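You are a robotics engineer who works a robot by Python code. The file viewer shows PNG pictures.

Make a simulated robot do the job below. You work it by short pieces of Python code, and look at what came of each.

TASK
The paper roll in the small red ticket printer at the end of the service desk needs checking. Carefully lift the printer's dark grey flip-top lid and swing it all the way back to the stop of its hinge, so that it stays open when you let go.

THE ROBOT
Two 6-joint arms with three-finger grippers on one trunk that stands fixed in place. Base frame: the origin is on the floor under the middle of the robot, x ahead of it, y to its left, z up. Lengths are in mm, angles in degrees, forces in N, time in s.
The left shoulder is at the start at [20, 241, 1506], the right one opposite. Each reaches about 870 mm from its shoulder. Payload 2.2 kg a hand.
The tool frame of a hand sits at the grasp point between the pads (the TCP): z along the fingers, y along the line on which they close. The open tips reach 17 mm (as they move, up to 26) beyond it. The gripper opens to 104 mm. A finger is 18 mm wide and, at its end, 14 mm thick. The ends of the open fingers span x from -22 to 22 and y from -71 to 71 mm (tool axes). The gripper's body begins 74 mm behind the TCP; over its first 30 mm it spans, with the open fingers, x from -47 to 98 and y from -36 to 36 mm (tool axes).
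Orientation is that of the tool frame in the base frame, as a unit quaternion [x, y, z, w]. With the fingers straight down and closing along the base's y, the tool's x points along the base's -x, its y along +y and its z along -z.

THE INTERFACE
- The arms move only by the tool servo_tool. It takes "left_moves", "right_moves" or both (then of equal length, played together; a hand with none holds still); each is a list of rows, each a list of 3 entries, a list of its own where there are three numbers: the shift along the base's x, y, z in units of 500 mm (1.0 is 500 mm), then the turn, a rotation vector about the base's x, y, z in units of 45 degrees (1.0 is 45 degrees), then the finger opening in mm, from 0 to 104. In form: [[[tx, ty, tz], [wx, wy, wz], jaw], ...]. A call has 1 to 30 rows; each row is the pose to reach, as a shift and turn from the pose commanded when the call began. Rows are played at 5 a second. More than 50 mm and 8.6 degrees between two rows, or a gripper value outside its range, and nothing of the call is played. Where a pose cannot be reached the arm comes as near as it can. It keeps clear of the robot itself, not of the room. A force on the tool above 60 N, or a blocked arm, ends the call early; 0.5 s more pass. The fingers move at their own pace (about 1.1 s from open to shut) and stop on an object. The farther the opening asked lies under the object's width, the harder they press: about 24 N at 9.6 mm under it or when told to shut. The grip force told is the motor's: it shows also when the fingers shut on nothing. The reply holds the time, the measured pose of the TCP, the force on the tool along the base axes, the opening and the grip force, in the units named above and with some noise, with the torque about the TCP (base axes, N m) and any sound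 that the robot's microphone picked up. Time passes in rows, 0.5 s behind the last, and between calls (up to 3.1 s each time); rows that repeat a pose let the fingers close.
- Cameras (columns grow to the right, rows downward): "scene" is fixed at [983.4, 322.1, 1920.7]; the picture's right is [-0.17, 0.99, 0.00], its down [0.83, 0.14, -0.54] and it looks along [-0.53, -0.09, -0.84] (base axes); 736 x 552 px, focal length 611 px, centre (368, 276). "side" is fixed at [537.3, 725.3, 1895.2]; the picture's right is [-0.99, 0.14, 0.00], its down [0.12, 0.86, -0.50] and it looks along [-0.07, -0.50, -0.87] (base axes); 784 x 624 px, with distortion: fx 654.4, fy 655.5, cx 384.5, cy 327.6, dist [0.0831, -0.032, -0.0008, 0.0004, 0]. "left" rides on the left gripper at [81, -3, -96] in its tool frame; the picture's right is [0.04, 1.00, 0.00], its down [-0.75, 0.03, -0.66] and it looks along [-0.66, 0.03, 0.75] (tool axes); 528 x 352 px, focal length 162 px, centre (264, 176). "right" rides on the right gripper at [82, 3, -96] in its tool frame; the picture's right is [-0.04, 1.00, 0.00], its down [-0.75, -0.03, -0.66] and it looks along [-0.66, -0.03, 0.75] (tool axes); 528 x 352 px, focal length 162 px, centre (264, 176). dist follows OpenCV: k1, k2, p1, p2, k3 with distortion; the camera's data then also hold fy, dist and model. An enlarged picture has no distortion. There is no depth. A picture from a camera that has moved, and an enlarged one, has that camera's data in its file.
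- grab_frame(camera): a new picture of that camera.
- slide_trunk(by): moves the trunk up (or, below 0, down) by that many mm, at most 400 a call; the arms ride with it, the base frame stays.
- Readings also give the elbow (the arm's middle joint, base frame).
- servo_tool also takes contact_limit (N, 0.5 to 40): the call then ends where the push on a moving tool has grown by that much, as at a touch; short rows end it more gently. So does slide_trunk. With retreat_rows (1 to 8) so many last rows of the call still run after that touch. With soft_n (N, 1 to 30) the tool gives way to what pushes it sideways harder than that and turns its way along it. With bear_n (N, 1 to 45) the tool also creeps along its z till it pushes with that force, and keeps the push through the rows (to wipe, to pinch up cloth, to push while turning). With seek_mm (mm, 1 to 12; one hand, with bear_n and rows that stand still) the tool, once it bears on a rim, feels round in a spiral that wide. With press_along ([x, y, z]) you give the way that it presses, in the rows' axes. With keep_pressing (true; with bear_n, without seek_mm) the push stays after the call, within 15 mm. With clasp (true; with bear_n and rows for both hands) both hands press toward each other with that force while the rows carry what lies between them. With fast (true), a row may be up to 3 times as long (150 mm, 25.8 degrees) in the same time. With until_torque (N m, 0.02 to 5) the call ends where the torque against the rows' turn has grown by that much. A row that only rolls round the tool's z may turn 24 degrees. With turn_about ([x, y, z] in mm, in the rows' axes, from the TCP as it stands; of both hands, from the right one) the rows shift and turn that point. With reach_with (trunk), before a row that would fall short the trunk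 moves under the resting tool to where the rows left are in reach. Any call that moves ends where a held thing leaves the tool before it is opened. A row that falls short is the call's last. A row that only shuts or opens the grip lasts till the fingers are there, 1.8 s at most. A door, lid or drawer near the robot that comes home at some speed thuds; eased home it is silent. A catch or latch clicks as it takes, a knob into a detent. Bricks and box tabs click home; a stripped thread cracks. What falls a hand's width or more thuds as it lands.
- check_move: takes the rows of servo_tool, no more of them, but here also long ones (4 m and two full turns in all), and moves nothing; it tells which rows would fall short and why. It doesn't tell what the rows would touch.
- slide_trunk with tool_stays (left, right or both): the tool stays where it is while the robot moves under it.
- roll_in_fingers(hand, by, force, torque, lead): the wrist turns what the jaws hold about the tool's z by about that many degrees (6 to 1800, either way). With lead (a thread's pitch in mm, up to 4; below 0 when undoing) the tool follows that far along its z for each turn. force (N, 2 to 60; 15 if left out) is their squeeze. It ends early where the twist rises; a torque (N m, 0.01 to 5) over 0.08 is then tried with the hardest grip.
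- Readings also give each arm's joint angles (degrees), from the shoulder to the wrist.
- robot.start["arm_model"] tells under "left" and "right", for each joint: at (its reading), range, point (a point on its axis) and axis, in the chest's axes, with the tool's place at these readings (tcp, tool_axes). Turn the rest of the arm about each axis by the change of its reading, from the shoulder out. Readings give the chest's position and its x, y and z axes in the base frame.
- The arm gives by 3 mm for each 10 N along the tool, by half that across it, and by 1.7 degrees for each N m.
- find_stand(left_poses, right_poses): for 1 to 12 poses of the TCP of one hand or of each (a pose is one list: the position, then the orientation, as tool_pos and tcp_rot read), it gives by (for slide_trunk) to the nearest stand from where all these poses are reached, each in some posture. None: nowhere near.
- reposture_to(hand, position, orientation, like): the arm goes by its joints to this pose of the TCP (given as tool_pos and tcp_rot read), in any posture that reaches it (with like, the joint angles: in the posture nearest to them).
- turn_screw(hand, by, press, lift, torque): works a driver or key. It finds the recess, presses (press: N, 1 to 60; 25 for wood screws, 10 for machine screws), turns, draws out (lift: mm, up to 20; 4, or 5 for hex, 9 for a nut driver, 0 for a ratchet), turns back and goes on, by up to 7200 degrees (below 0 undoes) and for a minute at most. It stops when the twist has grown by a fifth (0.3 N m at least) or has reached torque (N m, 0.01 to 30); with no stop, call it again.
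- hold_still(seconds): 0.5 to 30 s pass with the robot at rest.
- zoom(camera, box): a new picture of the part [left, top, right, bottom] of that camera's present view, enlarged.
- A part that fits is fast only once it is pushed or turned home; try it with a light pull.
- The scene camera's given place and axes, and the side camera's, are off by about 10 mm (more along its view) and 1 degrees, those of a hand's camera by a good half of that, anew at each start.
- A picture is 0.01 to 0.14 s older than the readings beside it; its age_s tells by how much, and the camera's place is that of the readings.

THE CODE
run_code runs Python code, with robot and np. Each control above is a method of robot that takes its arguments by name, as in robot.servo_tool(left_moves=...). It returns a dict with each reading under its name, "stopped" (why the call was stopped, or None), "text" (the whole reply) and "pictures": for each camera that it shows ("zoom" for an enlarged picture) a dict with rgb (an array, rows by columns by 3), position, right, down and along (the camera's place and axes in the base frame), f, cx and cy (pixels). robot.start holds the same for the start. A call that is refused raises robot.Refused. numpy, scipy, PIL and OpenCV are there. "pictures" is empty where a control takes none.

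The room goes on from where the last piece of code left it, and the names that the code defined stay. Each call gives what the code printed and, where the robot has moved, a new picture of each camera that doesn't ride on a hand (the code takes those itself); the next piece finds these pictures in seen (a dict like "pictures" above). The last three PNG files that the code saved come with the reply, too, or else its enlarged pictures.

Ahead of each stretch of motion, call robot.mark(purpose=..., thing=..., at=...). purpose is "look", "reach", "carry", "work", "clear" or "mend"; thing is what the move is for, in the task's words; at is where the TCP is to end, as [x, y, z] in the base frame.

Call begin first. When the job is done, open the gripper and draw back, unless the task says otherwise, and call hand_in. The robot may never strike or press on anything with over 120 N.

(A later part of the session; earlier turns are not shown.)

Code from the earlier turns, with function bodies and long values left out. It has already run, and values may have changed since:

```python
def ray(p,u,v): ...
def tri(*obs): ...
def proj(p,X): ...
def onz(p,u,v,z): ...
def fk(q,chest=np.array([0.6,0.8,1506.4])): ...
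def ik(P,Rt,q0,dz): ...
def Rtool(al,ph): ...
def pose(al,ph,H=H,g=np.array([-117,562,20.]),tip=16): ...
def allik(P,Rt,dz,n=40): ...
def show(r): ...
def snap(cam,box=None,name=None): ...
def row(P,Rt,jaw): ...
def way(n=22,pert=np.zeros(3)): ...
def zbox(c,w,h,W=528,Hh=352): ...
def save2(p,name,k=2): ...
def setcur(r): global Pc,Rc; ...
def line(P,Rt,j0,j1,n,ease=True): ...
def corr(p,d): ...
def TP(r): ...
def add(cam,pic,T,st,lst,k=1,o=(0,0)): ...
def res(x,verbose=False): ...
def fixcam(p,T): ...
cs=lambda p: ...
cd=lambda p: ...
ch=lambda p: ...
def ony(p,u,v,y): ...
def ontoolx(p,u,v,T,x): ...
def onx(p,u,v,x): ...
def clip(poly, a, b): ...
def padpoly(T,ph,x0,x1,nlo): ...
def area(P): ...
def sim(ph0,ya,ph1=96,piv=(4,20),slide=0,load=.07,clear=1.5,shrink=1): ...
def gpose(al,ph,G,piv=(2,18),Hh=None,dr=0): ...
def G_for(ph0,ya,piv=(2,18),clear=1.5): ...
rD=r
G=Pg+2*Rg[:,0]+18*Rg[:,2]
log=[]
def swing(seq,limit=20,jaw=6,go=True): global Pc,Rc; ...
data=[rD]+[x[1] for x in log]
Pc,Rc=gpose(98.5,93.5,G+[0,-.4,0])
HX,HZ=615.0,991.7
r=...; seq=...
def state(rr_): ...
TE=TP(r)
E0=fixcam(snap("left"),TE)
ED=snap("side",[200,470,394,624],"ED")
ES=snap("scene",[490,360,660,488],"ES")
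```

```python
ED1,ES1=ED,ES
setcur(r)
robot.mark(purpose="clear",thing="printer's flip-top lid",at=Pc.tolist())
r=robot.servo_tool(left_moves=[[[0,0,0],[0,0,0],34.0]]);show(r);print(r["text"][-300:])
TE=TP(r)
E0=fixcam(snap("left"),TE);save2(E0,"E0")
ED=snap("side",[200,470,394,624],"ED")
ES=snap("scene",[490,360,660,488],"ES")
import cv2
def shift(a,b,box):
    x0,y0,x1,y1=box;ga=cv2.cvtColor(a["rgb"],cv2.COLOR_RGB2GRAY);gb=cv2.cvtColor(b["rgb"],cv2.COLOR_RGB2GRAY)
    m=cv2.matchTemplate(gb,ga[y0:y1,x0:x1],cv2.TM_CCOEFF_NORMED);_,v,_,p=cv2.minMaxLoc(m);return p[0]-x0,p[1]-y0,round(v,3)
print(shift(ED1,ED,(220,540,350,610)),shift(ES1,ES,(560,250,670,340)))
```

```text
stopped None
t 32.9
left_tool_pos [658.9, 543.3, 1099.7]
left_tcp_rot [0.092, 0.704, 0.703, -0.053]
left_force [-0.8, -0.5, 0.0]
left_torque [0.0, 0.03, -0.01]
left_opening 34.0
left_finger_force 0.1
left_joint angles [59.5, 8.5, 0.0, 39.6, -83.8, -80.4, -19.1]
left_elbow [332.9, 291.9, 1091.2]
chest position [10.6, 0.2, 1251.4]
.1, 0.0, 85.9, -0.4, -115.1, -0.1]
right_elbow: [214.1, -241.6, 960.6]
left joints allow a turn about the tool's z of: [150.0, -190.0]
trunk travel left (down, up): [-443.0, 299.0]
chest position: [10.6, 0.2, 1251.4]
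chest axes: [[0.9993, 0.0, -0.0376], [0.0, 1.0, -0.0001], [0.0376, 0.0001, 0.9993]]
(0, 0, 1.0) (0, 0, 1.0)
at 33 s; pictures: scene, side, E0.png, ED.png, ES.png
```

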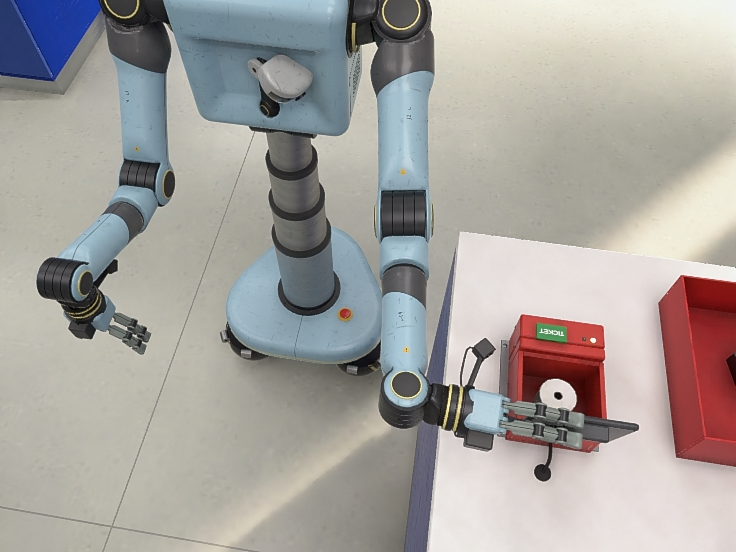

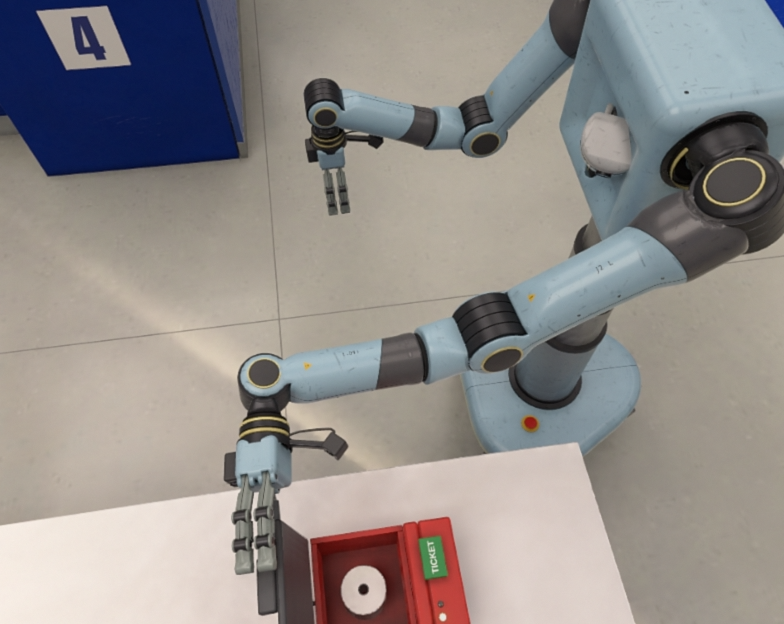

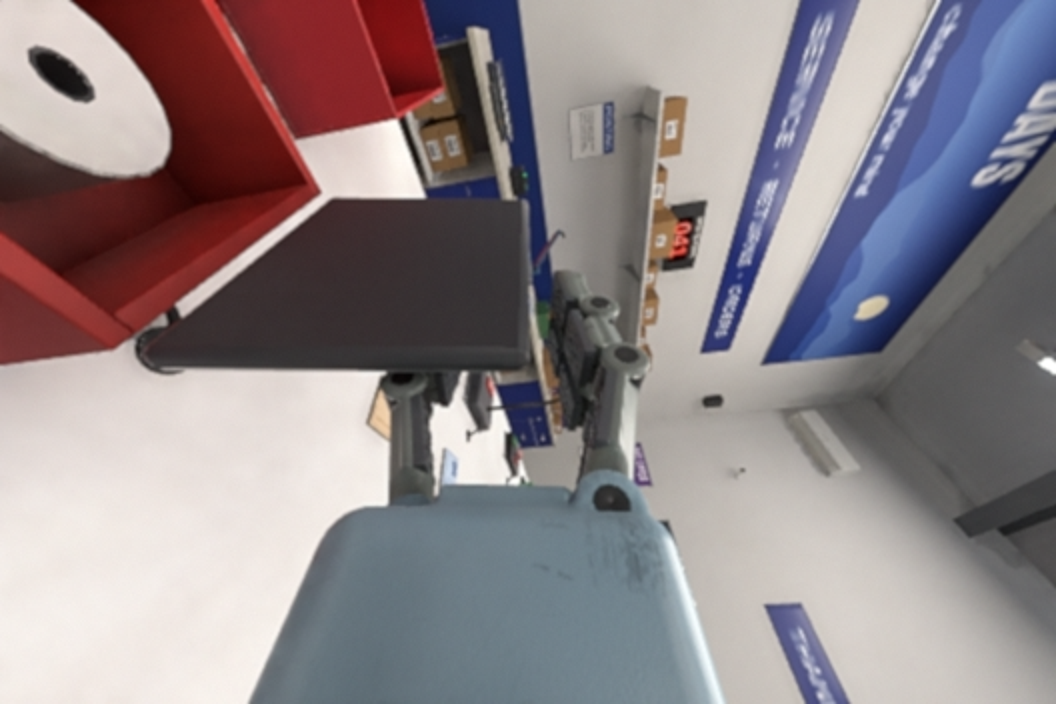

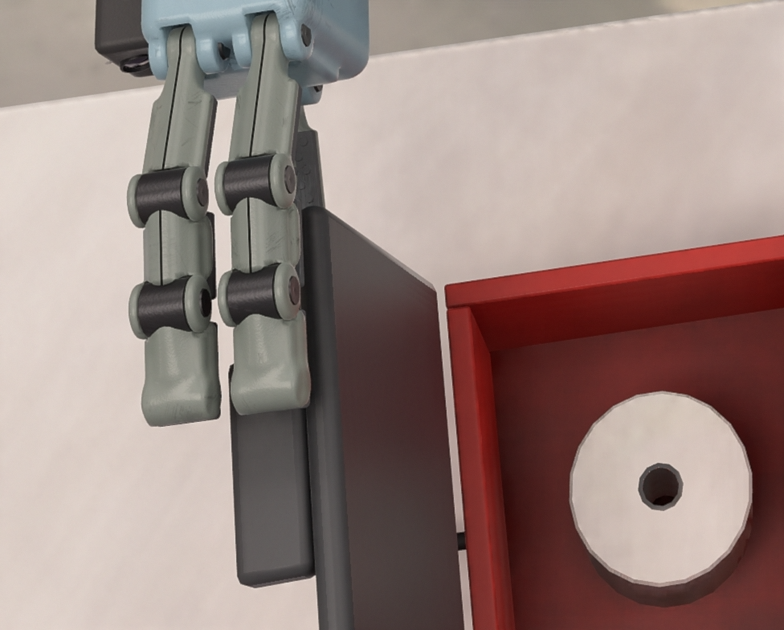

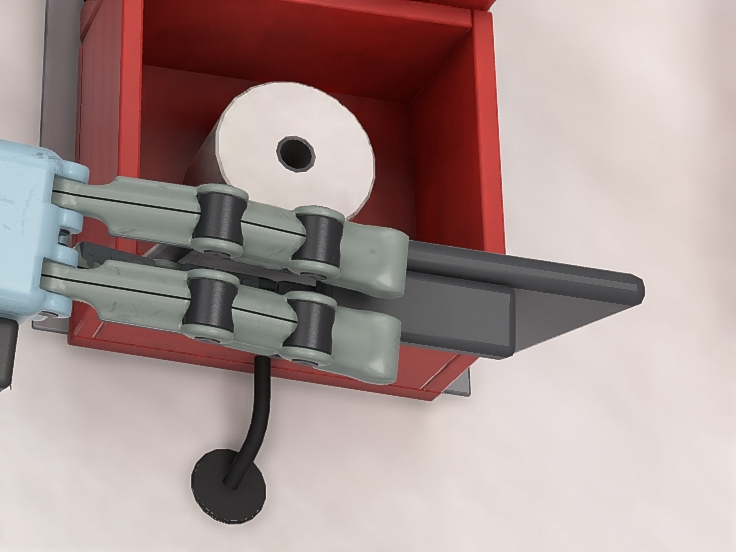

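```python
setcur(r)
path=[(1.5,-6,0,34),(3,-20,0,38),(4,-40,0,46),(4,-62,1,56),(2,-85,3,68),(-5,-106,6,80),(-15,-124,10,92),(-26,-137,13,104),(-33,-143,15,104)]
rows=[[[x/500,y/500,z/500],[0,0,0],float(j)] for x,y,z,j in path]
ck=robot.check_move(left_moves=rows)["text"];print(ck)
if "every row" in ck:
    robot.mark(purpose="clear",thing="printer's flip-top lid",at=(Pc+path[-1][:3]).tolist())
    r=robot.servo_tool(left_moves=rows);print(r["text"])
    ED=snap("side",[200,470,394,624],"ED")
    ES=snap("scene",[490,360,660,488])
    print(shift(ED1,ED,(220,540,350,610)),shift(ES1,ES,(560,250,670,340)))
    FS=snap("scene",[470,290,680,490],"FS")
```

```text
every row is in reach
t: 35.3
left_tool_pos: [626.9, 401.8, 1115.7]
left_tcp_rot: [0.093, 0.704, 0.702, -0.049]
left_force: [0.1, 0.4, -0.5]
left_torque: [0.01, 0.04, 0.03]
left_opening: 103.4
left_finger_force: 0.0
left_joint angles: [50.2, -5.6, 0.0, 60.8, -93.2, -89.6, -30.4]
left_elbow: [305.0, 207.0, 1046.6]
right_tool_pos: [513.6, -241.1, 846.1]
right_tcp_rot: [0.0, 1.0, -0.002, -0.016]
right_force: [0.2, 0.0, -0.2]
right_torque: [0.0, 0.02, 0.0]
right_opening: 103.9
right_finger_force: 0.0
right_joint angles: [29.6, -0.1, 0.0, 85.9, -0.4, -115.1, -0.1]
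right_elbow: [214.1, -241.6, 960.6]
left joints allow a turn about the tool's z of: [140.0, -200.0]
trunk travel left (down, up): [-443.0, 299.0]
chest position: [10.6, 0.2, 1251.4]
chest axes: [[0.9993, 0.0, -0.0376], [0.0, 1.0, 0.0], [0.0376, 0.0, 0.9993]]
(0, 0, 1.0) (0, 0, 1.0)
at 35 s; pictures: scene, side, ED.png, FS.png
```

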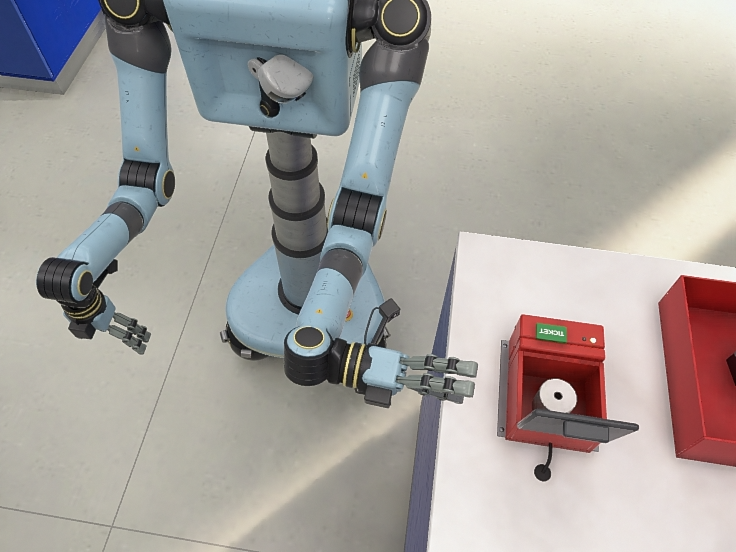

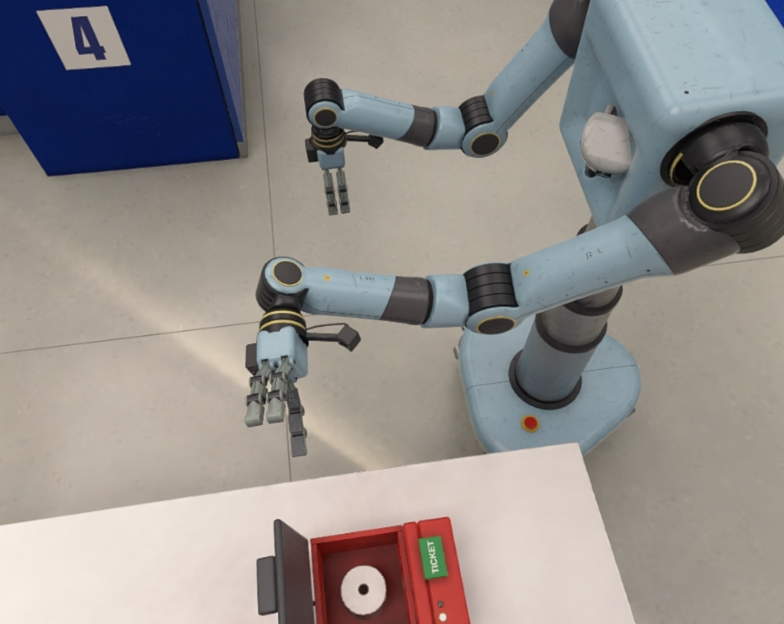

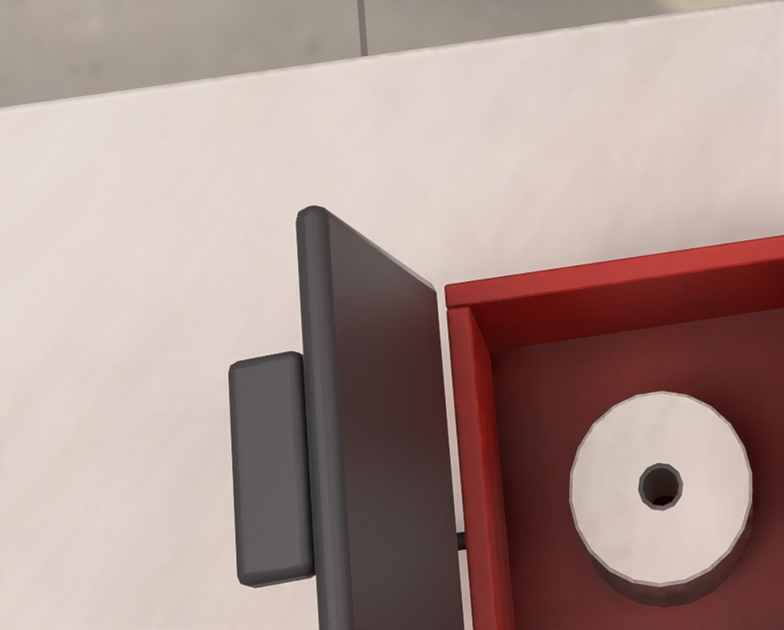

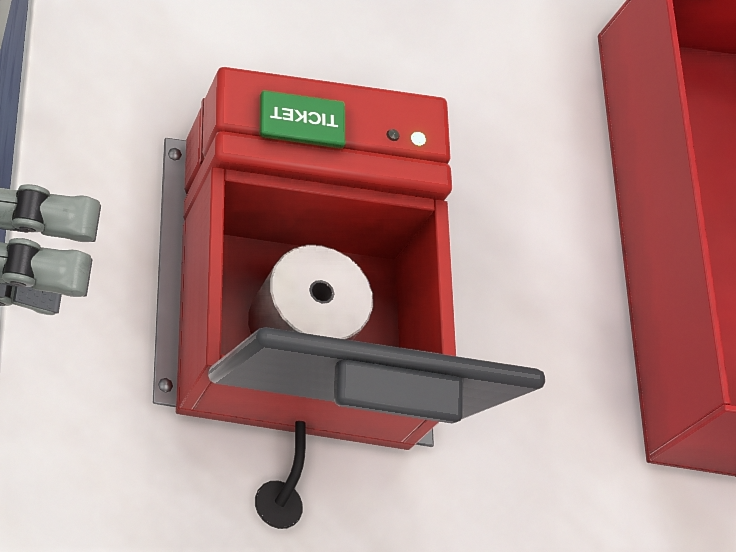

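Request:
hand_in()

```text
Handed in.
```

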